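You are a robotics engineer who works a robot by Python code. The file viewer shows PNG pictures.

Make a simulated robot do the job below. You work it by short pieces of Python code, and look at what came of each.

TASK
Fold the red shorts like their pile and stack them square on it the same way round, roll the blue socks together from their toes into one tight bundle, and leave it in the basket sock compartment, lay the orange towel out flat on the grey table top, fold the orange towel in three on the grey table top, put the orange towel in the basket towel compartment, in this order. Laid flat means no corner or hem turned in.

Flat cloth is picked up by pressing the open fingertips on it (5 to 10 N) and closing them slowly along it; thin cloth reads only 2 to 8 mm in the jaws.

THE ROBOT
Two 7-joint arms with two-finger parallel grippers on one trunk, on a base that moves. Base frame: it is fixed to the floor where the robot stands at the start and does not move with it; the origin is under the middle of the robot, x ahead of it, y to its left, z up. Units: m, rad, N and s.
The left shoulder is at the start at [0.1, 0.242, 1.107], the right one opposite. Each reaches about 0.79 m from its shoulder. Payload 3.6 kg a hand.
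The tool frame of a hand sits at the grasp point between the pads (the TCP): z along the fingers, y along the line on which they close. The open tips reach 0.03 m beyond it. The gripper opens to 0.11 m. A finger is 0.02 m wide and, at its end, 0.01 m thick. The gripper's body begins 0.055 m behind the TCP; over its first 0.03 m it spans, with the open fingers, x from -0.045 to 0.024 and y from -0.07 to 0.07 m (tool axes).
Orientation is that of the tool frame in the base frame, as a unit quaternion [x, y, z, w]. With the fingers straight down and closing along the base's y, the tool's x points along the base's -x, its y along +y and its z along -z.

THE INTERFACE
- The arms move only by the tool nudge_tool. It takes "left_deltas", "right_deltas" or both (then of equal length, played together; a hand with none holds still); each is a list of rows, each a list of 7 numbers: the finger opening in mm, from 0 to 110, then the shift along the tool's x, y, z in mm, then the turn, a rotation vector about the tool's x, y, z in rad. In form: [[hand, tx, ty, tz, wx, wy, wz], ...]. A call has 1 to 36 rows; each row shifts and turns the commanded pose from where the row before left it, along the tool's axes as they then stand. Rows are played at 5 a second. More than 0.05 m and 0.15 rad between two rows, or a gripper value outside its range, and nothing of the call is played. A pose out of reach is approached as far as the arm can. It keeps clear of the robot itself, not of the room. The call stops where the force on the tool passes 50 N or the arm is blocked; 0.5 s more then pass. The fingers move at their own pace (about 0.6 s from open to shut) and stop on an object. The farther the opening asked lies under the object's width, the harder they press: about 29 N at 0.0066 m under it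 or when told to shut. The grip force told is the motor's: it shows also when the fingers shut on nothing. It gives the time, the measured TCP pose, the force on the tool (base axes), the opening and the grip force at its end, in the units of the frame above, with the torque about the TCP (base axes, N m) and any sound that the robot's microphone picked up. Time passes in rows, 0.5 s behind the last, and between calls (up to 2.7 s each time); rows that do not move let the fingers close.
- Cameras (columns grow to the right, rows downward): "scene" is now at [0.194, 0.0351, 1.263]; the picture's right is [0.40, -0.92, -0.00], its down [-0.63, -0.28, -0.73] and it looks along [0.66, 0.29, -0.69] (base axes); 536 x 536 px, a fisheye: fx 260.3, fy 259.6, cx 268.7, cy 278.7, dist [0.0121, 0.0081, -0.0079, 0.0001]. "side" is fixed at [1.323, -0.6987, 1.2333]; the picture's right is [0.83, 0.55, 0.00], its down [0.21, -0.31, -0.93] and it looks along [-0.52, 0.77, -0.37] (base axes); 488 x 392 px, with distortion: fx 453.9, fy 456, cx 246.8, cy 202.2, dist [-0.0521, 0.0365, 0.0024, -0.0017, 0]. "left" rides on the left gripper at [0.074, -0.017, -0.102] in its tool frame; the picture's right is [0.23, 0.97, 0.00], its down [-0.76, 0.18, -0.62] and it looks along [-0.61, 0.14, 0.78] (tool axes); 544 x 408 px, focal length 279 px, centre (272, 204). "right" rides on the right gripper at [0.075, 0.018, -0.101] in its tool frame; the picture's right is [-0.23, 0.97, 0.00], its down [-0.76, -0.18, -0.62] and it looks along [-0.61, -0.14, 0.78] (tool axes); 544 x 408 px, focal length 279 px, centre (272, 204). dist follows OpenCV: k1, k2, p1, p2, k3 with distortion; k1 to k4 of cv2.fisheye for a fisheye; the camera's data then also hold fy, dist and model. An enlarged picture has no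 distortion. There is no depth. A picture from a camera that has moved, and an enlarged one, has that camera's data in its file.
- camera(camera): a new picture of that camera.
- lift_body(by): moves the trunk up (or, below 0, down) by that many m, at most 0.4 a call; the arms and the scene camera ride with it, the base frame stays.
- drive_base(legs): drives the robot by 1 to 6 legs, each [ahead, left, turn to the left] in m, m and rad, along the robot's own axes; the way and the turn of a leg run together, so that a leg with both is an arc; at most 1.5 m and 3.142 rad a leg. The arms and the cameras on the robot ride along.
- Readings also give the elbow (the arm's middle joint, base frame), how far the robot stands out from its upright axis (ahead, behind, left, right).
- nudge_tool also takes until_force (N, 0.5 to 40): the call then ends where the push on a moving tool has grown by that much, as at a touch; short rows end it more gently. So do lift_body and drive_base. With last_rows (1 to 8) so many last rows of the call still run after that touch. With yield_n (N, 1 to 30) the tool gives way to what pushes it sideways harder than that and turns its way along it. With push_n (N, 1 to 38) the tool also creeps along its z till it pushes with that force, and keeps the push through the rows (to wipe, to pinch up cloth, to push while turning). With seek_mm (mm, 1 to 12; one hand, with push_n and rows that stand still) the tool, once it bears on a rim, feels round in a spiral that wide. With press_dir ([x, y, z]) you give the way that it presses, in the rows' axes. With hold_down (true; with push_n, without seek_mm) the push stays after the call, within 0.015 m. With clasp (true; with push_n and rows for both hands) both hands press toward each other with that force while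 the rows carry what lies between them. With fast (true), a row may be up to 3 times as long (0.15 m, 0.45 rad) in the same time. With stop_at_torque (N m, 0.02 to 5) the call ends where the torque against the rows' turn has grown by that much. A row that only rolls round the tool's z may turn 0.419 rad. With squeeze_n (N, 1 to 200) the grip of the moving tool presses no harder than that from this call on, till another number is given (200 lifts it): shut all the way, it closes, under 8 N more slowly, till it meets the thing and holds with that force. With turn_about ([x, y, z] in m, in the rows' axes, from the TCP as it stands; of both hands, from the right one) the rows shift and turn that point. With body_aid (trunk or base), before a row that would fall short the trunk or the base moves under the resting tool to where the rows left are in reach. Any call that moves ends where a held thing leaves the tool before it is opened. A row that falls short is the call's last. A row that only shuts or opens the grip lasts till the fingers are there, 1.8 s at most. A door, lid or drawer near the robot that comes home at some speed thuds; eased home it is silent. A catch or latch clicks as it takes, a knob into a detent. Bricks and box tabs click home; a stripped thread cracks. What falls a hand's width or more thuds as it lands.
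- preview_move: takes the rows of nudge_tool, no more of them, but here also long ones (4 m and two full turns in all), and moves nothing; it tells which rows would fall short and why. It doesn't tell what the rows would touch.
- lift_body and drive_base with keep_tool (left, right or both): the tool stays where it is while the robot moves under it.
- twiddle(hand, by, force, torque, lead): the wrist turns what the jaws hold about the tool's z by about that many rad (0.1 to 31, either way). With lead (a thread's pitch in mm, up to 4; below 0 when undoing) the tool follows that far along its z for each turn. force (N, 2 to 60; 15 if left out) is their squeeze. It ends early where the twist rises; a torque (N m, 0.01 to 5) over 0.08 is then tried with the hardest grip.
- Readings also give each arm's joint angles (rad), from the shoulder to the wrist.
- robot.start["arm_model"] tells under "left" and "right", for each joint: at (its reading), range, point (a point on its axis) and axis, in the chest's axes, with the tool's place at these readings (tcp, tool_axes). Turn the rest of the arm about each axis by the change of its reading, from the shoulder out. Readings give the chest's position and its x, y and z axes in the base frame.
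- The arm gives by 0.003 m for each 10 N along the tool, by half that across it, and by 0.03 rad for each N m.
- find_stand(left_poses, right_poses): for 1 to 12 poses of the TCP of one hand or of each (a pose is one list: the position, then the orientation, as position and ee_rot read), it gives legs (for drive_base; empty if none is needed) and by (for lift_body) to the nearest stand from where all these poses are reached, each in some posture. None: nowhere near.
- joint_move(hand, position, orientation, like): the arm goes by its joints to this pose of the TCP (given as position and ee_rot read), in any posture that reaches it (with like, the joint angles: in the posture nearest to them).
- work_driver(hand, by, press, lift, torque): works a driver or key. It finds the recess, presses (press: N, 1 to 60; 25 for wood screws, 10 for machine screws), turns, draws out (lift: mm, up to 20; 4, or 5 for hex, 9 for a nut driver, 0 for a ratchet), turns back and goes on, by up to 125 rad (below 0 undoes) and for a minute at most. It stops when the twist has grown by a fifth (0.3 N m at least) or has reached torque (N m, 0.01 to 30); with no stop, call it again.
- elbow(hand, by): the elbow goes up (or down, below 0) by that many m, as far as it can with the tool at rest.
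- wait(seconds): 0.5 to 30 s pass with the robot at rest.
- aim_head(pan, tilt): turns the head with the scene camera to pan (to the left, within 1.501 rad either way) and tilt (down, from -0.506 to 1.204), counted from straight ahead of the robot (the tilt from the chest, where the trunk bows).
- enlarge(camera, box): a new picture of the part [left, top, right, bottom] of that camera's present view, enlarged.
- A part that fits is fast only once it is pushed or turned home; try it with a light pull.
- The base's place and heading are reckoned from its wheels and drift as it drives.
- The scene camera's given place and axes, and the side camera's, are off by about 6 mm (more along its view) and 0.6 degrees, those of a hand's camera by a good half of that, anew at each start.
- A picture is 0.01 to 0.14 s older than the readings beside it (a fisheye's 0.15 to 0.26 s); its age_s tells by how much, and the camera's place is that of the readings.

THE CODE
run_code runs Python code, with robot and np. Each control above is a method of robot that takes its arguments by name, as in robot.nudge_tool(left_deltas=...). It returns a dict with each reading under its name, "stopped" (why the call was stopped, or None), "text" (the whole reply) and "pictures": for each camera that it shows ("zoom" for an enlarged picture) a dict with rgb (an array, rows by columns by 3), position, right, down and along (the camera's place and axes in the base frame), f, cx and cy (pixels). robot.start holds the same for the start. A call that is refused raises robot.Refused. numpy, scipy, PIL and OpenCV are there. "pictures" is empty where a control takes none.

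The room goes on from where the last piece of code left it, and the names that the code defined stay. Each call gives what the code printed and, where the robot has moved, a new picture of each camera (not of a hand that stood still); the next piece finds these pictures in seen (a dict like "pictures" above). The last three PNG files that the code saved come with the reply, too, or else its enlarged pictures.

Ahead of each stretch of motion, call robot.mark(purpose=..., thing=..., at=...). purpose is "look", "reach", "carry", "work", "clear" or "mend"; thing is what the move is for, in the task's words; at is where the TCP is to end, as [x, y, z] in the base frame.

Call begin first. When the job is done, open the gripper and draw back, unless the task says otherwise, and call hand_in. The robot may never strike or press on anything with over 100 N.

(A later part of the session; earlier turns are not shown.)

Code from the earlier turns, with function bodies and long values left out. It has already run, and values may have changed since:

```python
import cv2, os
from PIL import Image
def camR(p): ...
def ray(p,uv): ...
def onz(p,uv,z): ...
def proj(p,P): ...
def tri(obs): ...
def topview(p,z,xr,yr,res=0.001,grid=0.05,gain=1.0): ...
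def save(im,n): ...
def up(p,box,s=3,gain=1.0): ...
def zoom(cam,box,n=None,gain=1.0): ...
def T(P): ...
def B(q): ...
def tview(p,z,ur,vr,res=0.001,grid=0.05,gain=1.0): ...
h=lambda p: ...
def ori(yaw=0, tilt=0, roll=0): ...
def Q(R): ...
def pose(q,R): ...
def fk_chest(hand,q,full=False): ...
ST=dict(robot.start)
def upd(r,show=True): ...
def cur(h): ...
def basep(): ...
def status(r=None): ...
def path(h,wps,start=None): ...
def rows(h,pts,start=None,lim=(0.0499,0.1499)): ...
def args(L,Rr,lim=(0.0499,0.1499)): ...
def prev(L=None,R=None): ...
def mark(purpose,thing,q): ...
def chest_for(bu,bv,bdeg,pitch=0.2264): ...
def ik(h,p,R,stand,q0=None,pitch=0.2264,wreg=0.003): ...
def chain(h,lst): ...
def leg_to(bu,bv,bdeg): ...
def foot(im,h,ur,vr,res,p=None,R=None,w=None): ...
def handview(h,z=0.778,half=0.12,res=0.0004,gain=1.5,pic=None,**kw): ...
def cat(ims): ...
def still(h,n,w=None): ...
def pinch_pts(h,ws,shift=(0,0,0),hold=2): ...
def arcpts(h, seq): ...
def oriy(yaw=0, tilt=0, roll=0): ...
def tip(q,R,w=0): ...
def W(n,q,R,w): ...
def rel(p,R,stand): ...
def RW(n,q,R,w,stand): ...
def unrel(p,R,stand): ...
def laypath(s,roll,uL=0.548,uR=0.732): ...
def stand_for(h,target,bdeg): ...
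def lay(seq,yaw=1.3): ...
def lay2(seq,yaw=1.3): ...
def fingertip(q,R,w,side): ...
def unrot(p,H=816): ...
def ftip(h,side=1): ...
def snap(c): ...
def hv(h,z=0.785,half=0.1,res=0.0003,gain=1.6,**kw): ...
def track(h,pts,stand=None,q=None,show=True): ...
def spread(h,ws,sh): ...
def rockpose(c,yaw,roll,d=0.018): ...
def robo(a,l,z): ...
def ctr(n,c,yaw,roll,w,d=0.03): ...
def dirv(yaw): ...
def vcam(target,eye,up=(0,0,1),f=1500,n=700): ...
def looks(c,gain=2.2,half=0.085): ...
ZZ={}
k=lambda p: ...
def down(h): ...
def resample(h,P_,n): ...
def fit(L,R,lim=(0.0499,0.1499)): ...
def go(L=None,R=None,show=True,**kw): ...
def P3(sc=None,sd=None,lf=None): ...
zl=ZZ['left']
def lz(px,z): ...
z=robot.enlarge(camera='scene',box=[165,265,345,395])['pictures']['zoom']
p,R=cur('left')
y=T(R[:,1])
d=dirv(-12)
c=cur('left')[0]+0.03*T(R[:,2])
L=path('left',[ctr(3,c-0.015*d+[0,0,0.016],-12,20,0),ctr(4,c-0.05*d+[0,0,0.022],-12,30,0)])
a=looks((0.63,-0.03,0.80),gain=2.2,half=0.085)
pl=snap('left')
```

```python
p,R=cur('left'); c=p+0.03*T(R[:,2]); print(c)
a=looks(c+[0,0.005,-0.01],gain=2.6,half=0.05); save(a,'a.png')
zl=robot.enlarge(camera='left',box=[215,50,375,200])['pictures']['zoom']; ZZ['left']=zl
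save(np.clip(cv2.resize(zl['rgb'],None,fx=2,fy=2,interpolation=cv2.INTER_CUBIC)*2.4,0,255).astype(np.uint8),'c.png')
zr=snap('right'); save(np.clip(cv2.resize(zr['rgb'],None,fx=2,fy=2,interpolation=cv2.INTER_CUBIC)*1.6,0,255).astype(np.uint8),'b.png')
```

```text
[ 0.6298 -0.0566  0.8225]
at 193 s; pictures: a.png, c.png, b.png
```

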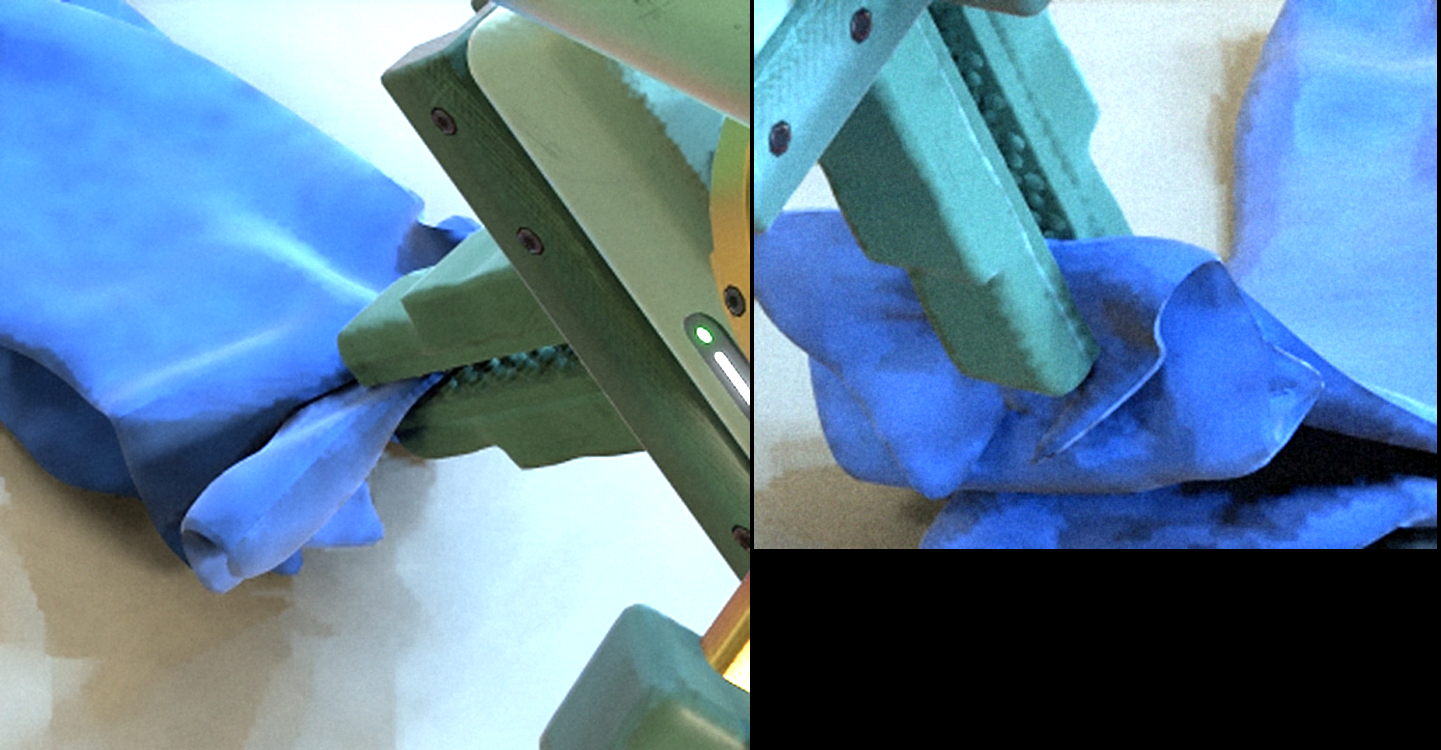

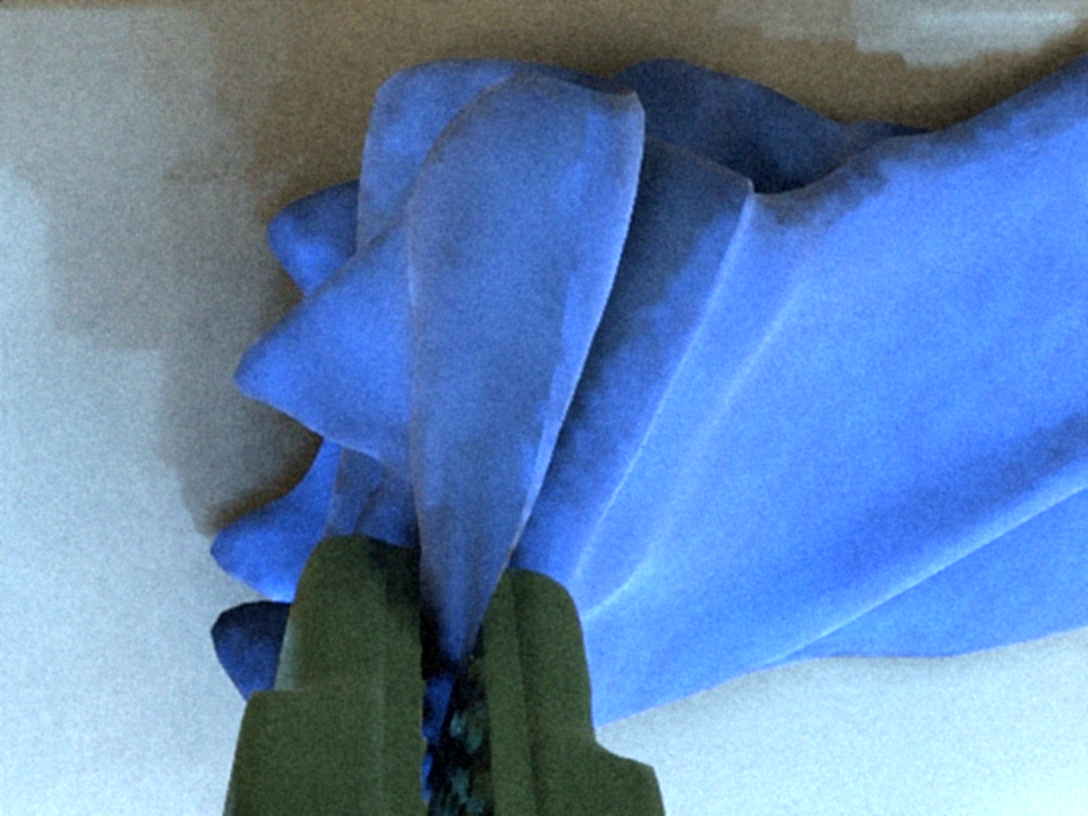

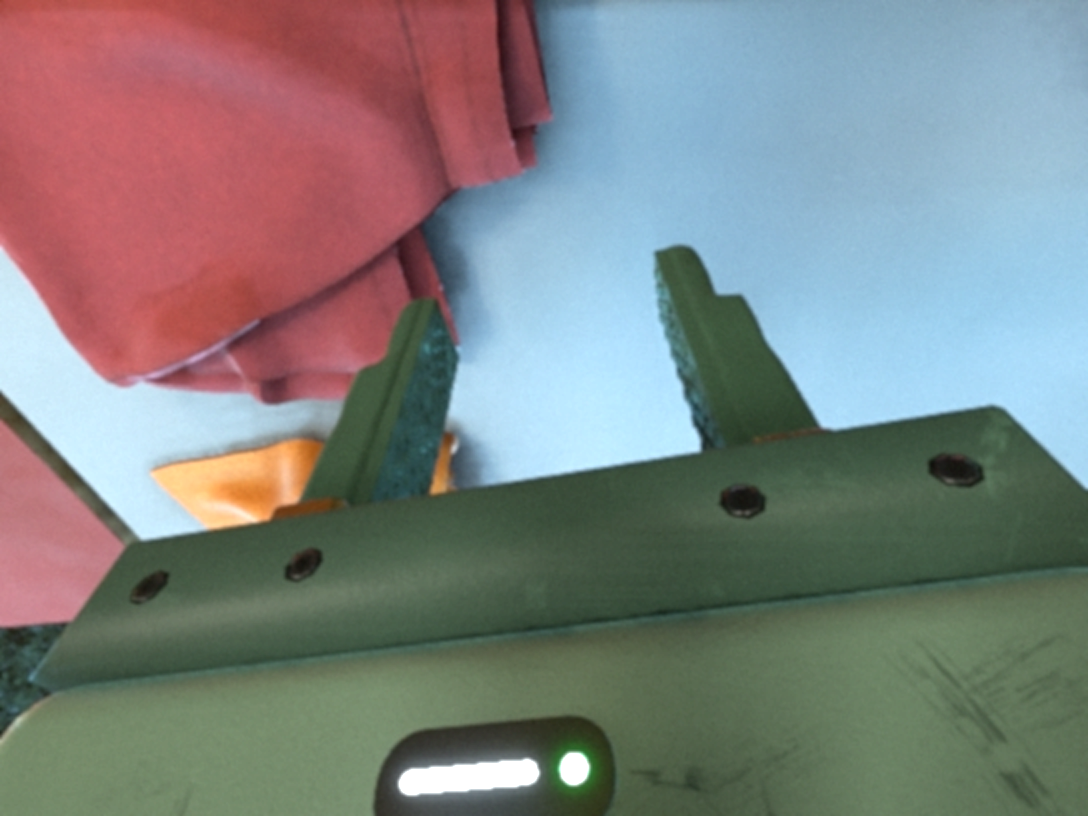

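```python
p,R=cur('left'); c=p+0.03*T(R[:,2]); d=dirv(-12)
mark('work','blue socks',c+0.02*d+[0,0,0.01])
e=c+0.010*d; e[2]=0.801
L=path('left',[ctr(4,c+0.002*d+[0,0,0.002],-12,0,0),ctr(5,e,-12,-35,0),ctr(2,e+0.004*d+[0,0,0.004],-12,-35,20),ctr(4,e+0.002*d+[0,0,0.035],-12,-10,45)])
prev(L)
go(L)
a=looks((0.63,-0.04,0.795),gain=2.2,half=0.075); save(a,'a.png')
zl=robot.enlarge(camera='left',box=[170,30,410,210])['pictures']['zoom']; ZZ['left']=zl
save(np.clip(cv2.resize(zl['rgb'],None,fx=2,fy=2,interpolation=cv2.INTER_CUBIC)*2.0,0,255).astype(np.uint8),'c.png')
```

```text
PREVIEW: every row is in reach
  > left joints allow a turn about the tool's z of: [4.712, -2.443]
left p [ 0.6332 -0.0398  0.8649] z [-0.04 -0.17 -0.98] y [ 0.2   0.96 -0.18] w 0.0451 gf 0.1 F [-0.1 -0.2  0.4] q [ 1.53  0.26 -1.41  1.59  2.05 -1.87  1.32] elb [0.44 0.21 1.03]
right p [ 0.6807 -0.337   1.0012] z [ 0. -0. -1.] y [-0.09  1.   -0.  ] w 0.0554 gf 0.2 F [0.2 0.  0.1] q [ 2.31  1.18 -1.87  2.17 -1.96  1.97 -2.52] elb [ 0.59 -0.61  1.17]
t 196.9 base [ 0.1789 -0.218  22.1323] chest [ 0.2575 -0.1858  1.1129]
at 197 s; pictures: scene, left, side, a.png, c.png
```

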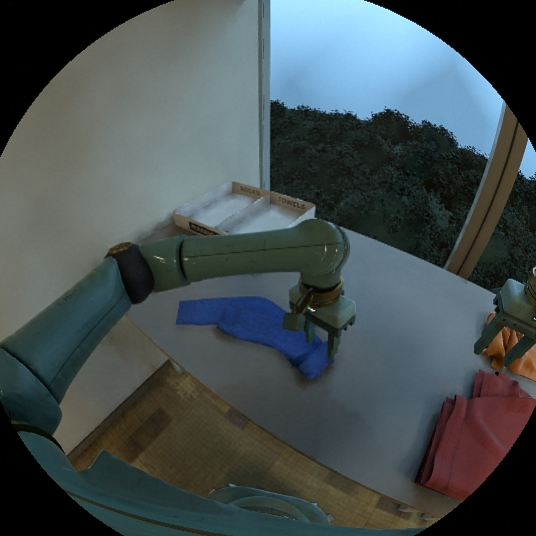

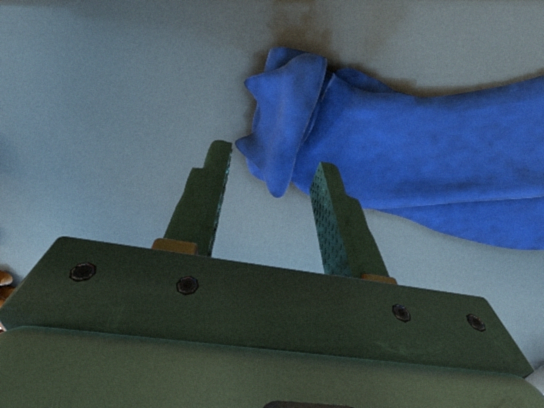

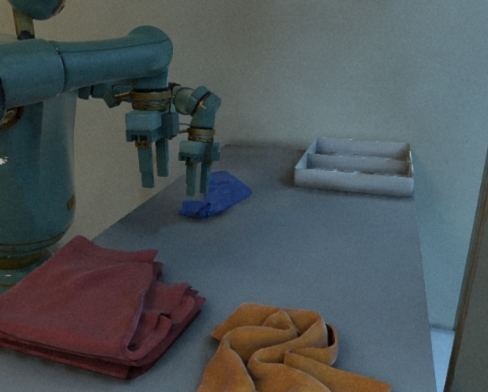

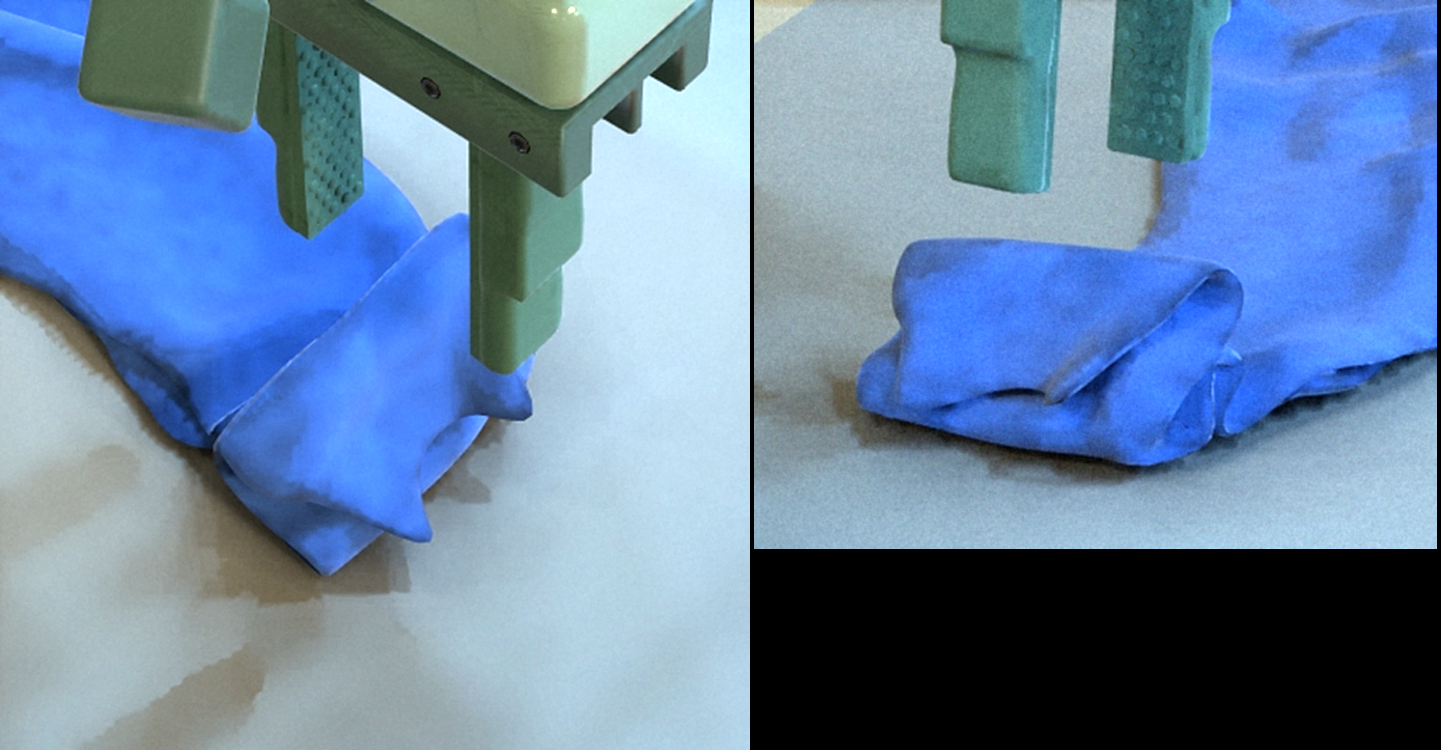

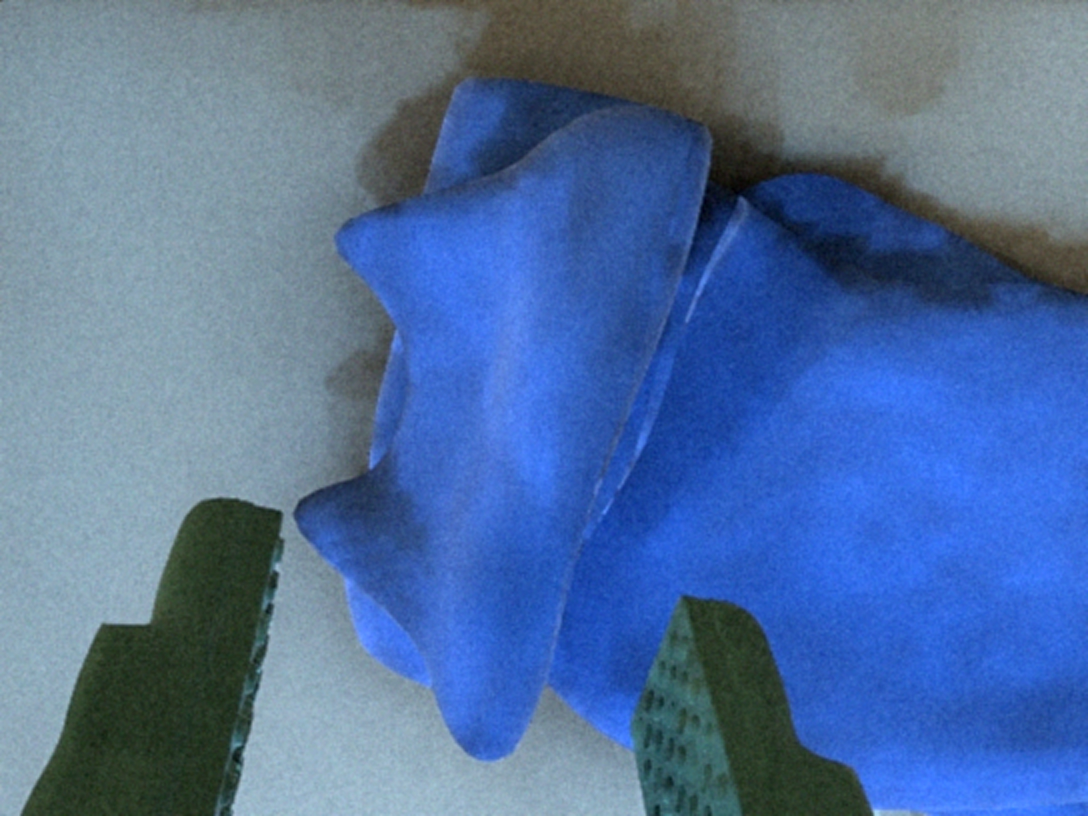

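```python
for n,a in dict(spikeN=((430,541),(903,395),(338,236)),spikeF=((530,417),(1053,401),(297,514)),lowN=((325,574),(862,405),(462,80)),lowF=(None,(1140,463),(360,650)),
  upN=((217,445),(905,245),(708,130)),upF=((460,214),(1232,275),(495,758)),ridgeN=((210,430),None,(742,200))).items():
    print(n,P3(*a), P3(a[0],None,a[2]) if a[0] else '')
zl=ZZ['left']
for n,px,z in [('lowN',(462,80),.785),('lowM',(380,400),.787),('lowF',(360,650),.785),('upN',(708,130),.81),('upM',(630,430),.817),('upF',(495,758),.82),('ridgeN',(742,200),.797)]: print(n,lz(px,z))
z=robot.enlarge(camera='scene',box=[165,265,355,405])['pictures']['zoom']
save(tview(z,0.775,(0.47,0.80),(-0.12,0.36),0.0005,0.05,2.0),'a.png')
```

```text
spikeN (array([ 0.6034, -0.0756,  0.781 ]), [0.0029, 0.0052, 0.0024]) (array([ 0.6051, -0.074 ,  0.7829]), [0.0001, 0.0001])
spikeF (array([ 0.6418, -0.0818,  0.788 ]), [0.0027, 0.0064, 0.0039]) (array([ 0.6442, -0.08  ,  0.7894]), [0.0009, 0.0009])
lowN (array([ 0.5856, -0.0593,  0.7704]), [0.0046, 0.0055, 0.001]) (array([ 0.5856, -0.0575,  0.779 ]), [0.0004, 0.0004])
lowF (array([ 0.6646, -0.0786,  0.7775]), [0.0112, 0.0112]) 
upN (array([ 0.5848, -0.0267,  0.7962]), [0.0047, 0.0078, 0.0035]) (array([ 0.5868, -0.025 ,  0.801 ]), [0.001, 0.001])
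upF (array([ 0.6691, -0.0463,  0.8077]), [0.0029, 0.0074, 0.0047]) (array([ 0.6704, -0.0445,  0.8114]), [0.0012, 0.0012])
ridgeN (array([ 0.5968, -0.019 ,  0.7859]), [0.0005, 0.0005]) (array([ 0.5968, -0.019 ,  0.7859]), [0.0005, 0.0005])
lowN [ 0.5845 -0.0562  0.785 ]
lowM [ 0.6267 -0.0673  0.787 ]
lowF [ 0.6713 -0.072   0.785 ]
upN [ 0.5849 -0.0242  0.81  ]
upM [ 0.6169 -0.0291  0.817 ]
upF [ 0.6658 -0.0434  0.82  ]
ridgeN [ 0.5944 -0.019   0.797 ]
at 197 s; pictures: a.png
```

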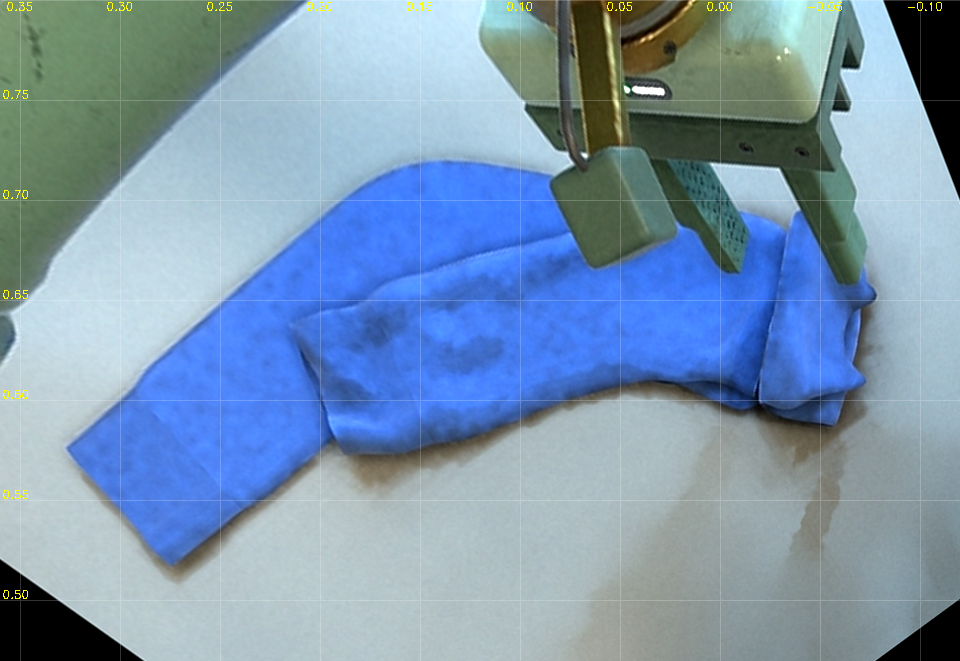

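```python
a=looks((0.60,0.16,0.785),gain=2.2,half=0.085); save(a,'a.png')
save(tview(ZZ['scene'],0.775,(0.53,0.70),(0.06,0.26),0.00025,0.02,2.0),'b.png')
```

```text
at 197 s; pictures: a.png, b.png
```

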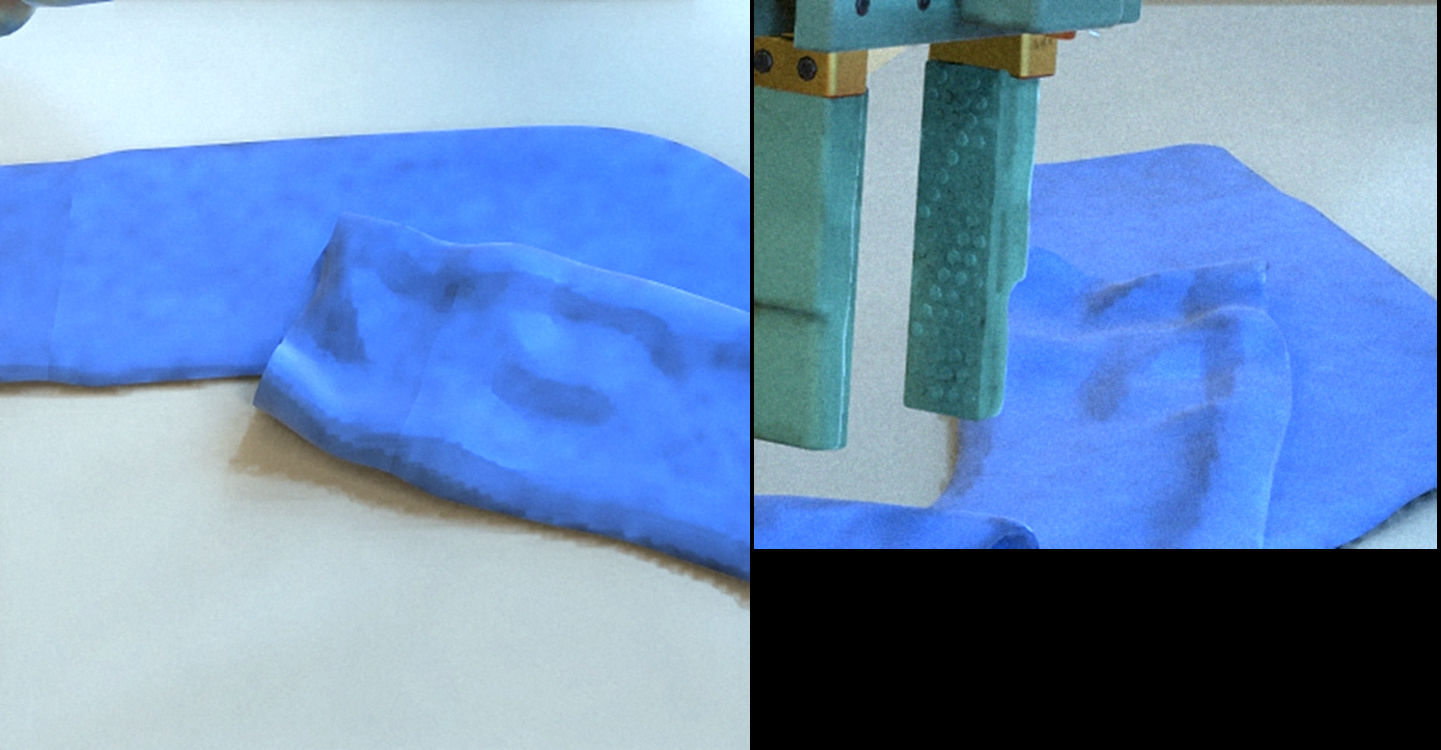

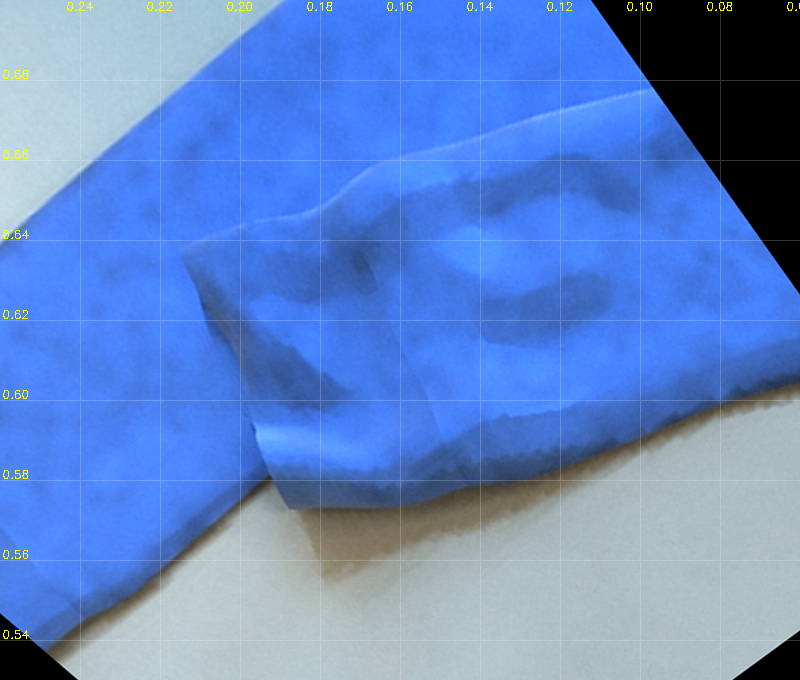

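```python
L=path('left',[(4,(0.615,0.03,0.885),oriy(0,0,0),42),(7,(0.581,0.152,0.850),oriy(20,0,0),36)])
Rr=path('right',[(6,(0.655,-0.17,0.94),oriy(-5,0,6),46),ctr(5,(0.631,-0.052,0.838),-12,12,38)])
prev(L,Rr)
tr=track('right',Rr); print(np.round(tr[-1][0],2),tr[-1][3].round(2)); tl=track('left',L); print(np.round(tl[-1][0],2),tl[-1][3].round(2))
mark('mend','blue socks',(0.581,0.152,0.85))
go(L,Rr)
save(cat([np.array(hv('left',0.788,0.07,0.00025,2.0)),np.array(hv('right',0.815,0.07,0.00025,1.8))]),'a.png')
```

```text
PREVIEW: every row is in reach
[ 1.77  0.4  -1.72  1.87 -2.17  1.48 -1.47] [ 0.68 -0.38  1.1 ]
[ 1.58  0.74 -1.5   1.81  1.99 -1.86  1.62] [0.34 0.31 1.05]
  > left joints allow a turn about the tool's z of: [5.061, -1.396]
  > right joints allow a turn about the tool's z of: [4.887, -1.745]
left p [0.5813 0.1528 0.8505] z [ 0.  0. -1.] y [-0.33  0.94 -0.  ] w 0.0362 gf 0.2 F [ 0.2 -0.1  0.3] q [ 1.56  0.74 -1.48  1.81  1.98 -1.88  1.63] elb [0.34 0.31 1.05]
right p [ 0.6293 -0.0571  0.8674] z [ 0.04  0.2  -0.98] y [0.2  0.96 0.21] w 0.0370 gf 0.0 F [ 0.2 -0.3  0. ] q [ 1.78  0.39 -1.74  1.87 -2.15  1.45 -1.46] elb [ 0.68 -0.38  1.1 ]
t 199.6 base [ 0.1789 -0.2181 22.1323] chest [ 0.2574 -0.1854  1.1129]
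at 200 s; pictures: scene, right, left, side, a.png
```

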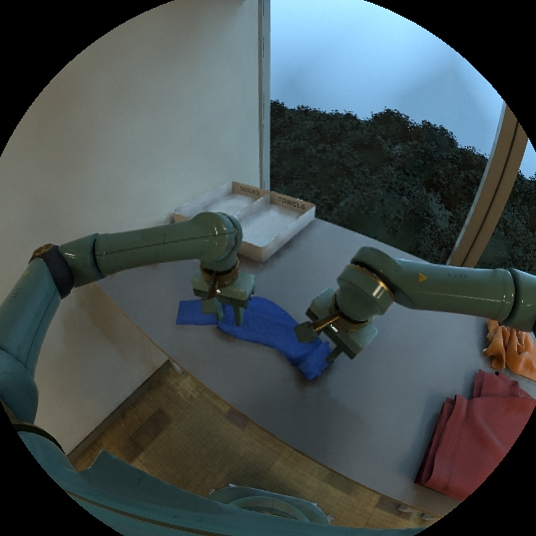

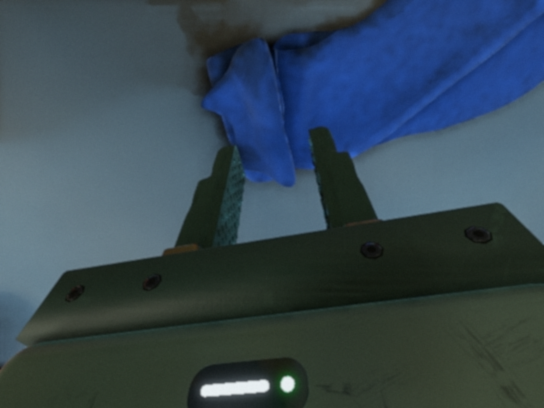

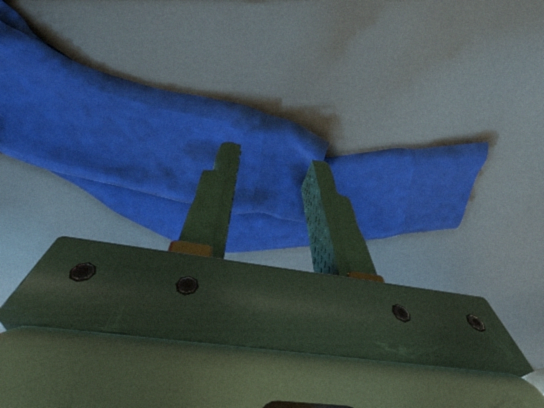

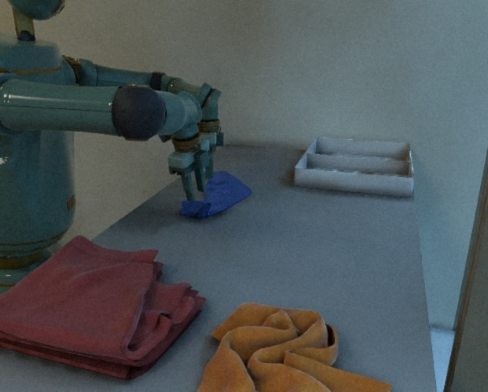

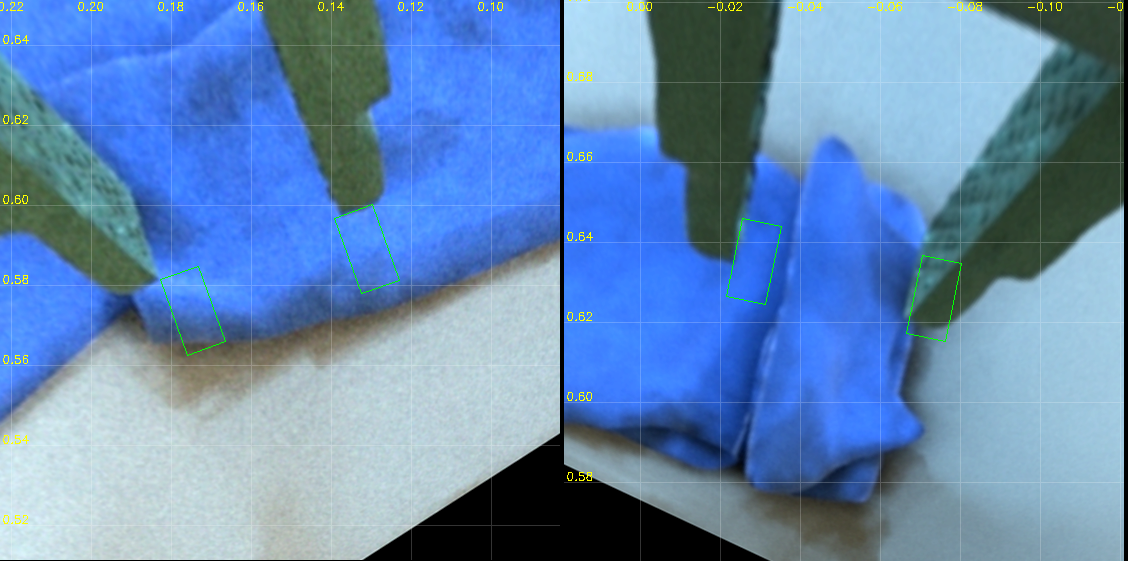

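```python
mark('mend','blue socks',(0.581,0.149,0.81))
c=np.array([0.629,-0.049,0.8045])
Rr=path('right',[ctr(4,c,-12,14,38)])
pe,Re,_=Rr[-1]; y=T(Re[:,1])
Rr+=[(pe-0.007*y*(38-w)/38,Re,w) for w in (32,24,16,8,0,0)]
L=path('left',[(10,(0.581,0.149,0.8135),oriy(20,0,0),36)])
go(L,Rr,show=False); status()
L=still('left',5)+pinch_pts('left',(30,24,18,12,6,0),hold=2)
go(L,push_n=7)
a=looks((0.60,0.15,0.79),gain=2.2,half=0.07); save(a,'a.png')
```

```text
left p [0.5809 0.1481 0.8141] z [ 0.  0. -1.] y [-0.34  0.94  0.  ] w 0.0362 gf 0.1 F [0.  0.1 0.3] q [ 1.48  0.72 -1.49  1.78  1.88 -1.81  1.6 ] elb [0.34 0.31 1.03]
right p [ 0.6261 -0.0635  0.832 ] z [ 0.05  0.24 -0.97] y [0.21 0.95 0.25] w 0.0038 gf 29.4 F [0.2 0.2 0.4] q [ 1.71  0.42 -1.78  1.91 -2.26  1.37 -1.38] elb [ 0.68 -0.39  1.08]
t 201.9 base [ 0.1789 -0.218  22.1323] chest [ 0.2574 -0.1855  1.1129]
  > left joints allow a turn about the tool's z of: [4.712, -1.396]
left p [0.5816 0.1478 0.8107] z [-0.01  0.   -1.  ] y [-0.34  0.94  0.  ] w 0.0050 gf 4.0 F [0.4 1.  6.6] q [ 1.48  0.71 -1.49  1.77  1.88 -1.81  1.59] elb [0.34 0.31 1.03]
right p [ 0.626  -0.0637  0.8322] z [ 0.06  0.24 -0.97] y [0.21 0.95 0.25] w 0.0038 gf 29.5 F [0.1 0.1 0.2] q [ 1.71  0.42 -1.78  1.91 -2.26  1.37 -1.38] elb [ 0.68 -0.39  1.08]
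t 209.8 base [ 0.1789 -0.218  22.1323] chest [ 0.257  -0.1858  1.1129]
at 210 s; pictures: scene, right, left, side, a.png
```

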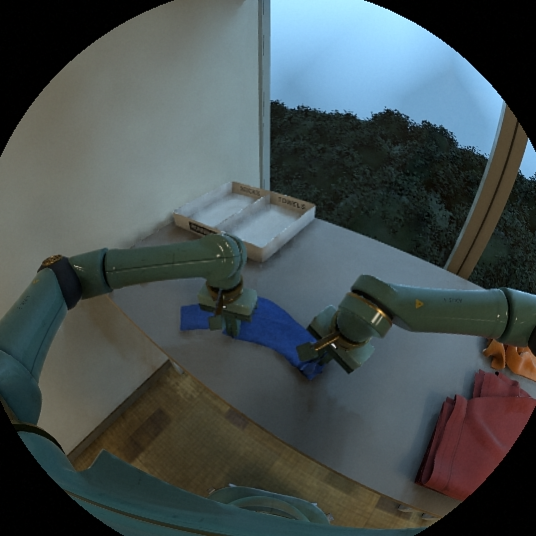

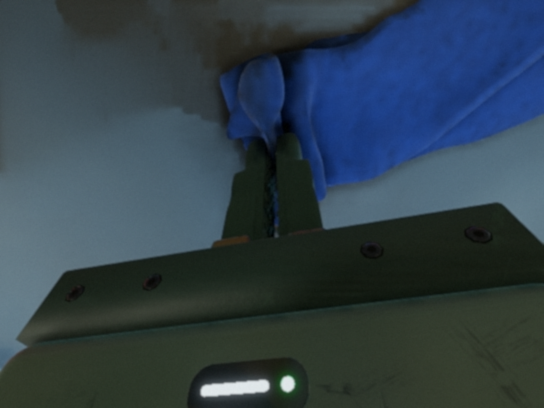

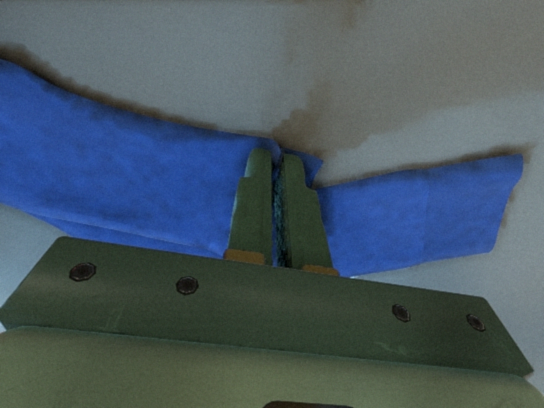

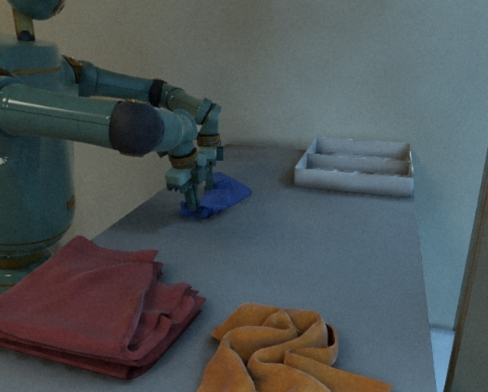

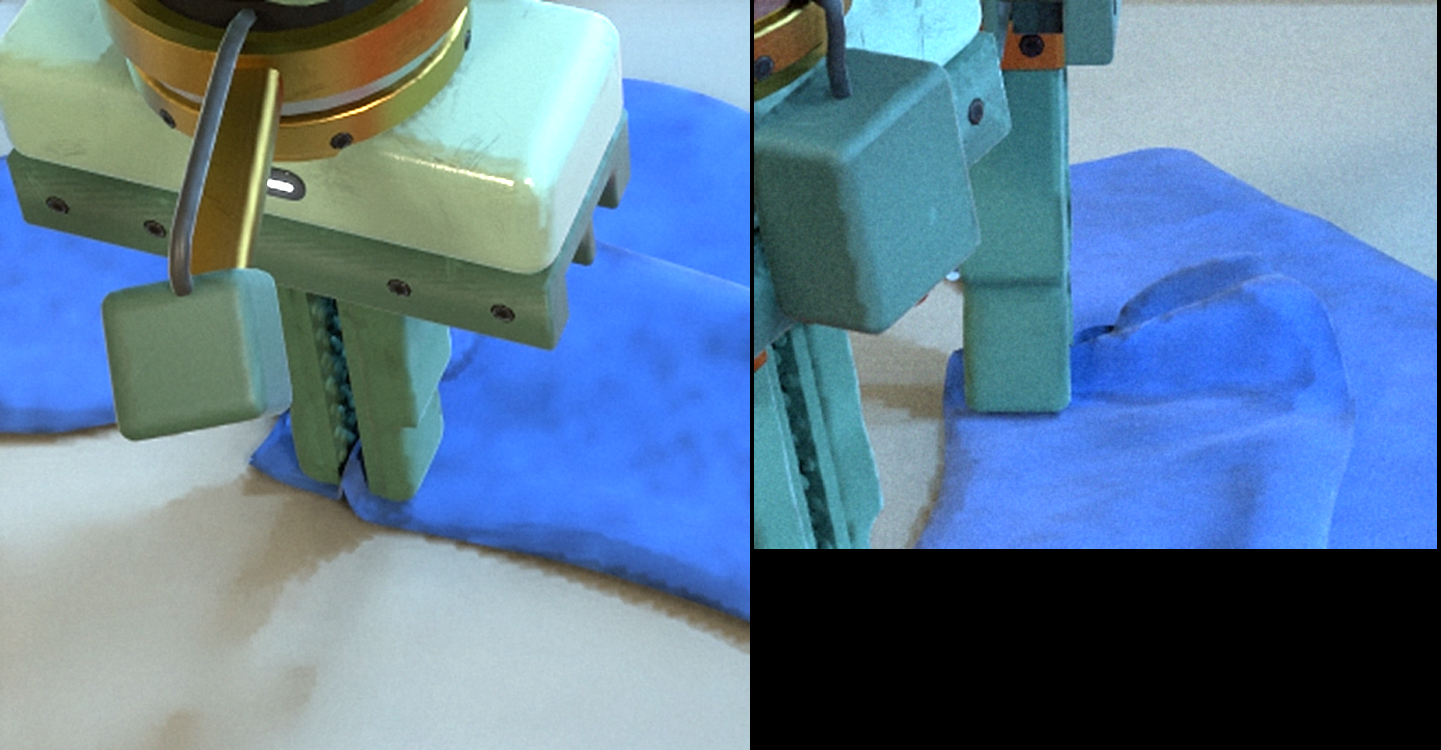

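```python
p,R=cur('left'); pr,Rq=cur('right')
mark('mend','blue socks',p+[0,0.004,0.022])
L=path('left',[(4,p+[-0.001,0.004,0.022],R,0)])
Rr=path('right',[(4,pr+[0,0,0.012],oriy(-12,0,22),0)])
go(L,Rr)
a=looks((0.60,0.15,0.79),gain=2.2,half=0.085); save(a,'a.png')
pl=snap('left')
save(np.clip(cv2.resize(pl['rgb'],None,fx=2,fy=2,interpolation=cv2.INTER_CUBIC)*1.8,0,255).astype(np.uint8),'c.png')
```

```text
> left joints allow a turn about the tool's z of: [5.061, -1.396]
  > right joints allow a turn about the tool's z of: [4.887, -2.443]
left p [0.5806 0.1526 0.8296] z [-0.01 -0.   -1.  ] y [-0.34  0.94  0.  ] w 0.0048 gf 3.2 F [ 0.3 -0.1  0.4] q [ 1.52  0.73 -1.48  1.79  1.94 -1.84  1.6 ] elb [0.34 0.31 1.04]
right p [ 0.6258 -0.0634  0.8443] z [ 0.07  0.36 -0.93] y [0.19 0.91 0.37] w 0.0038 gf 29.2 F [ 0.4 -0.1  0.2] q [ 1.68  0.5  -1.74  1.99 -2.32  1.29 -1.32] elb [ 0.68 -0.41  1.07]
t 210.9 base [ 0.1789 -0.218  22.1323] chest [ 0.2574 -0.1857  1.1129]
at 211 s; pictures: scene, right, left, side, a.png, c.png
```

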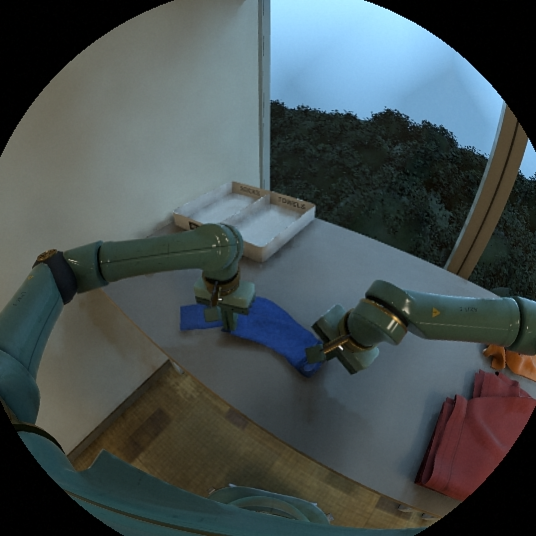

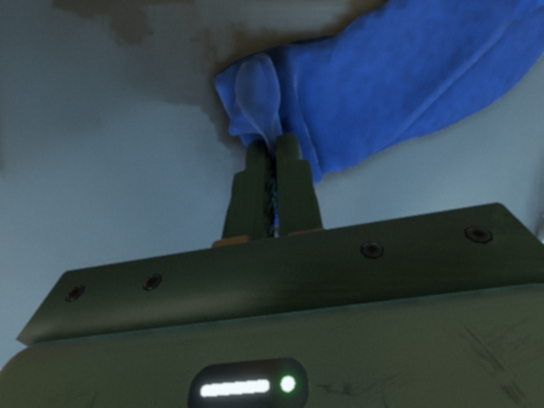

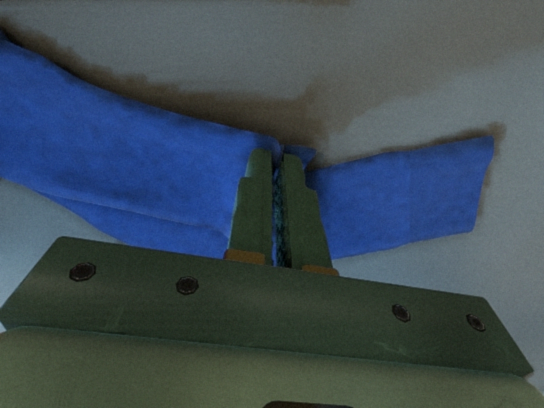

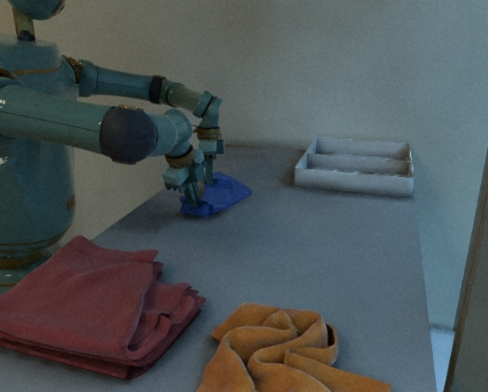

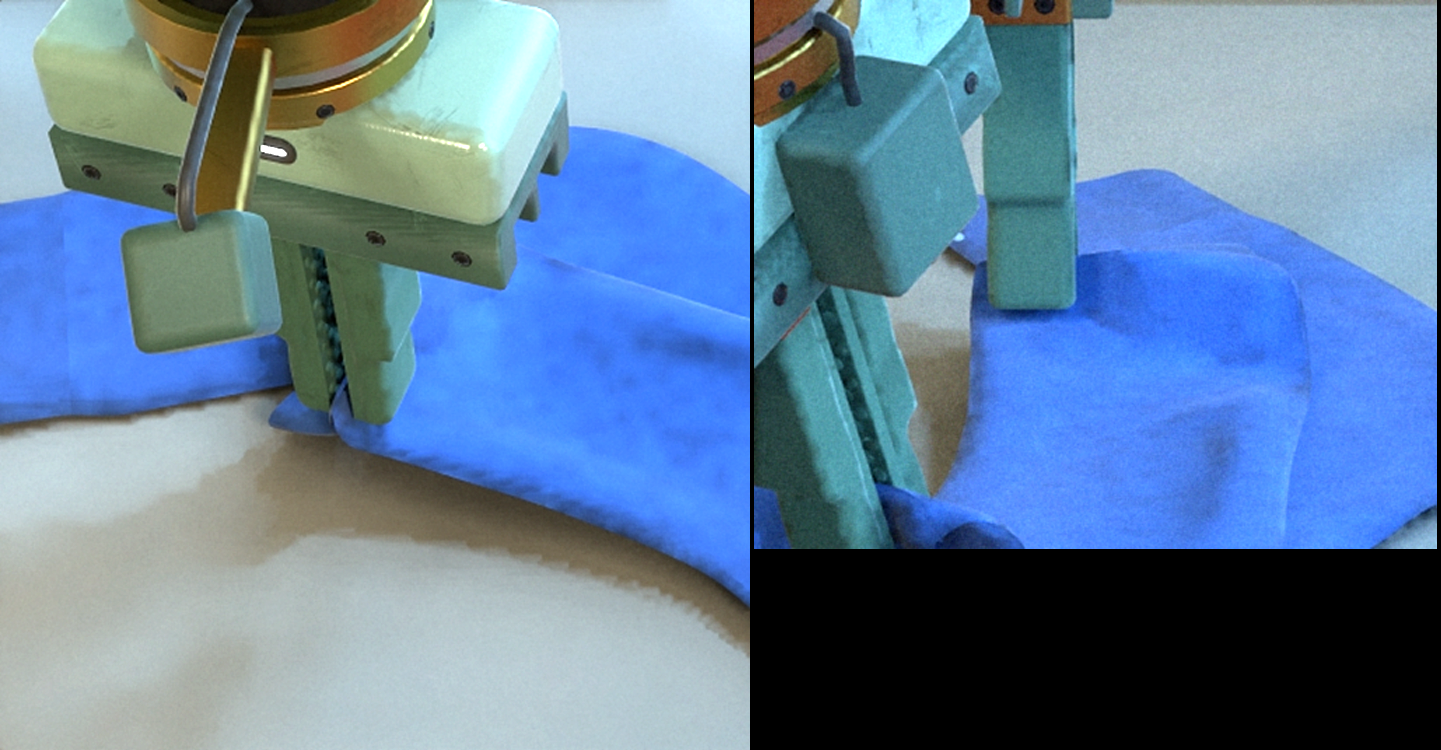

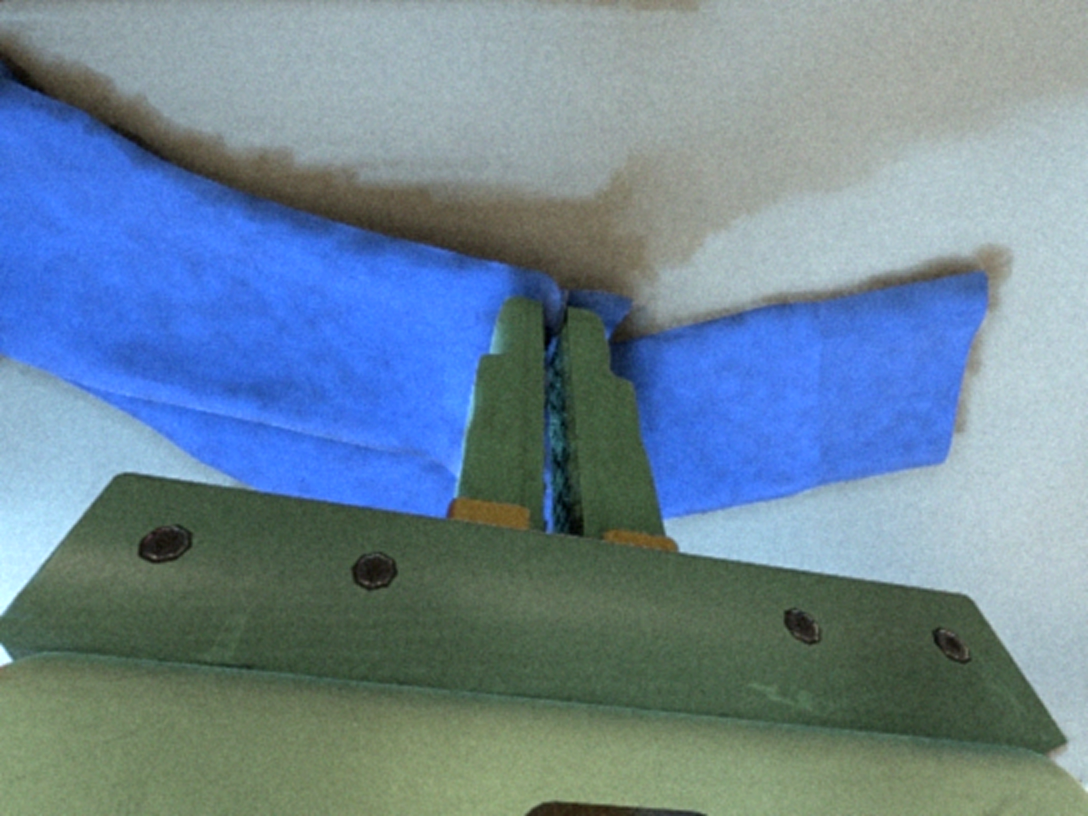

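```python
p,R=cur('left')
mark('mend','blue socks',(0.571,0.20,0.832))
L=still('left',2,0)+path('left',[(10,(0.571,0.20,0.832),oriy(24,0,0),0)])
r=go(L,until_force=6,squeeze_n=25); print(r['stopped'])
a=looks((0.62,-0.01,0.80),gain=2.2,half=0.085); save(a,'a.png')
pr=snap('right')
save(np.clip(cv2.resize(pr['rgb'],None,fx=2,fy=2,interpolation=cv2.INTER_CUBIC)*1.8,0,255).astype(np.uint8),'c.png')
```

```text
> left joints allow a turn about the tool's z of: [4.712, -1.571]
left p [0.5703 0.2    0.8318] z [ 0.  0. -1.] y [-0.41  0.91 -0.  ] w 0.0036 gf 28.9 F [ 0.  -0.2  0.1] q [ 1.51  0.84 -1.46  1.78  1.93 -1.82  1.54] elb [0.31 0.33 1.05]
right p [ 0.6265 -0.0634  0.8443] z [ 0.08  0.36 -0.93] y [0.19 0.91 0.37] w 0.0038 gf 29.6 F [0.2 0.1 0.2] q [ 1.68  0.5  -1.74  1.99 -2.33  1.29 -1.32] elb [ 0.68 -0.41  1.07]
t 214.7 base [ 0.1789 -0.218  22.1323] chest [ 0.2574 -0.1856  1.1129]
None
at 215 s; pictures: scene, left, side, a.png, c.png
```

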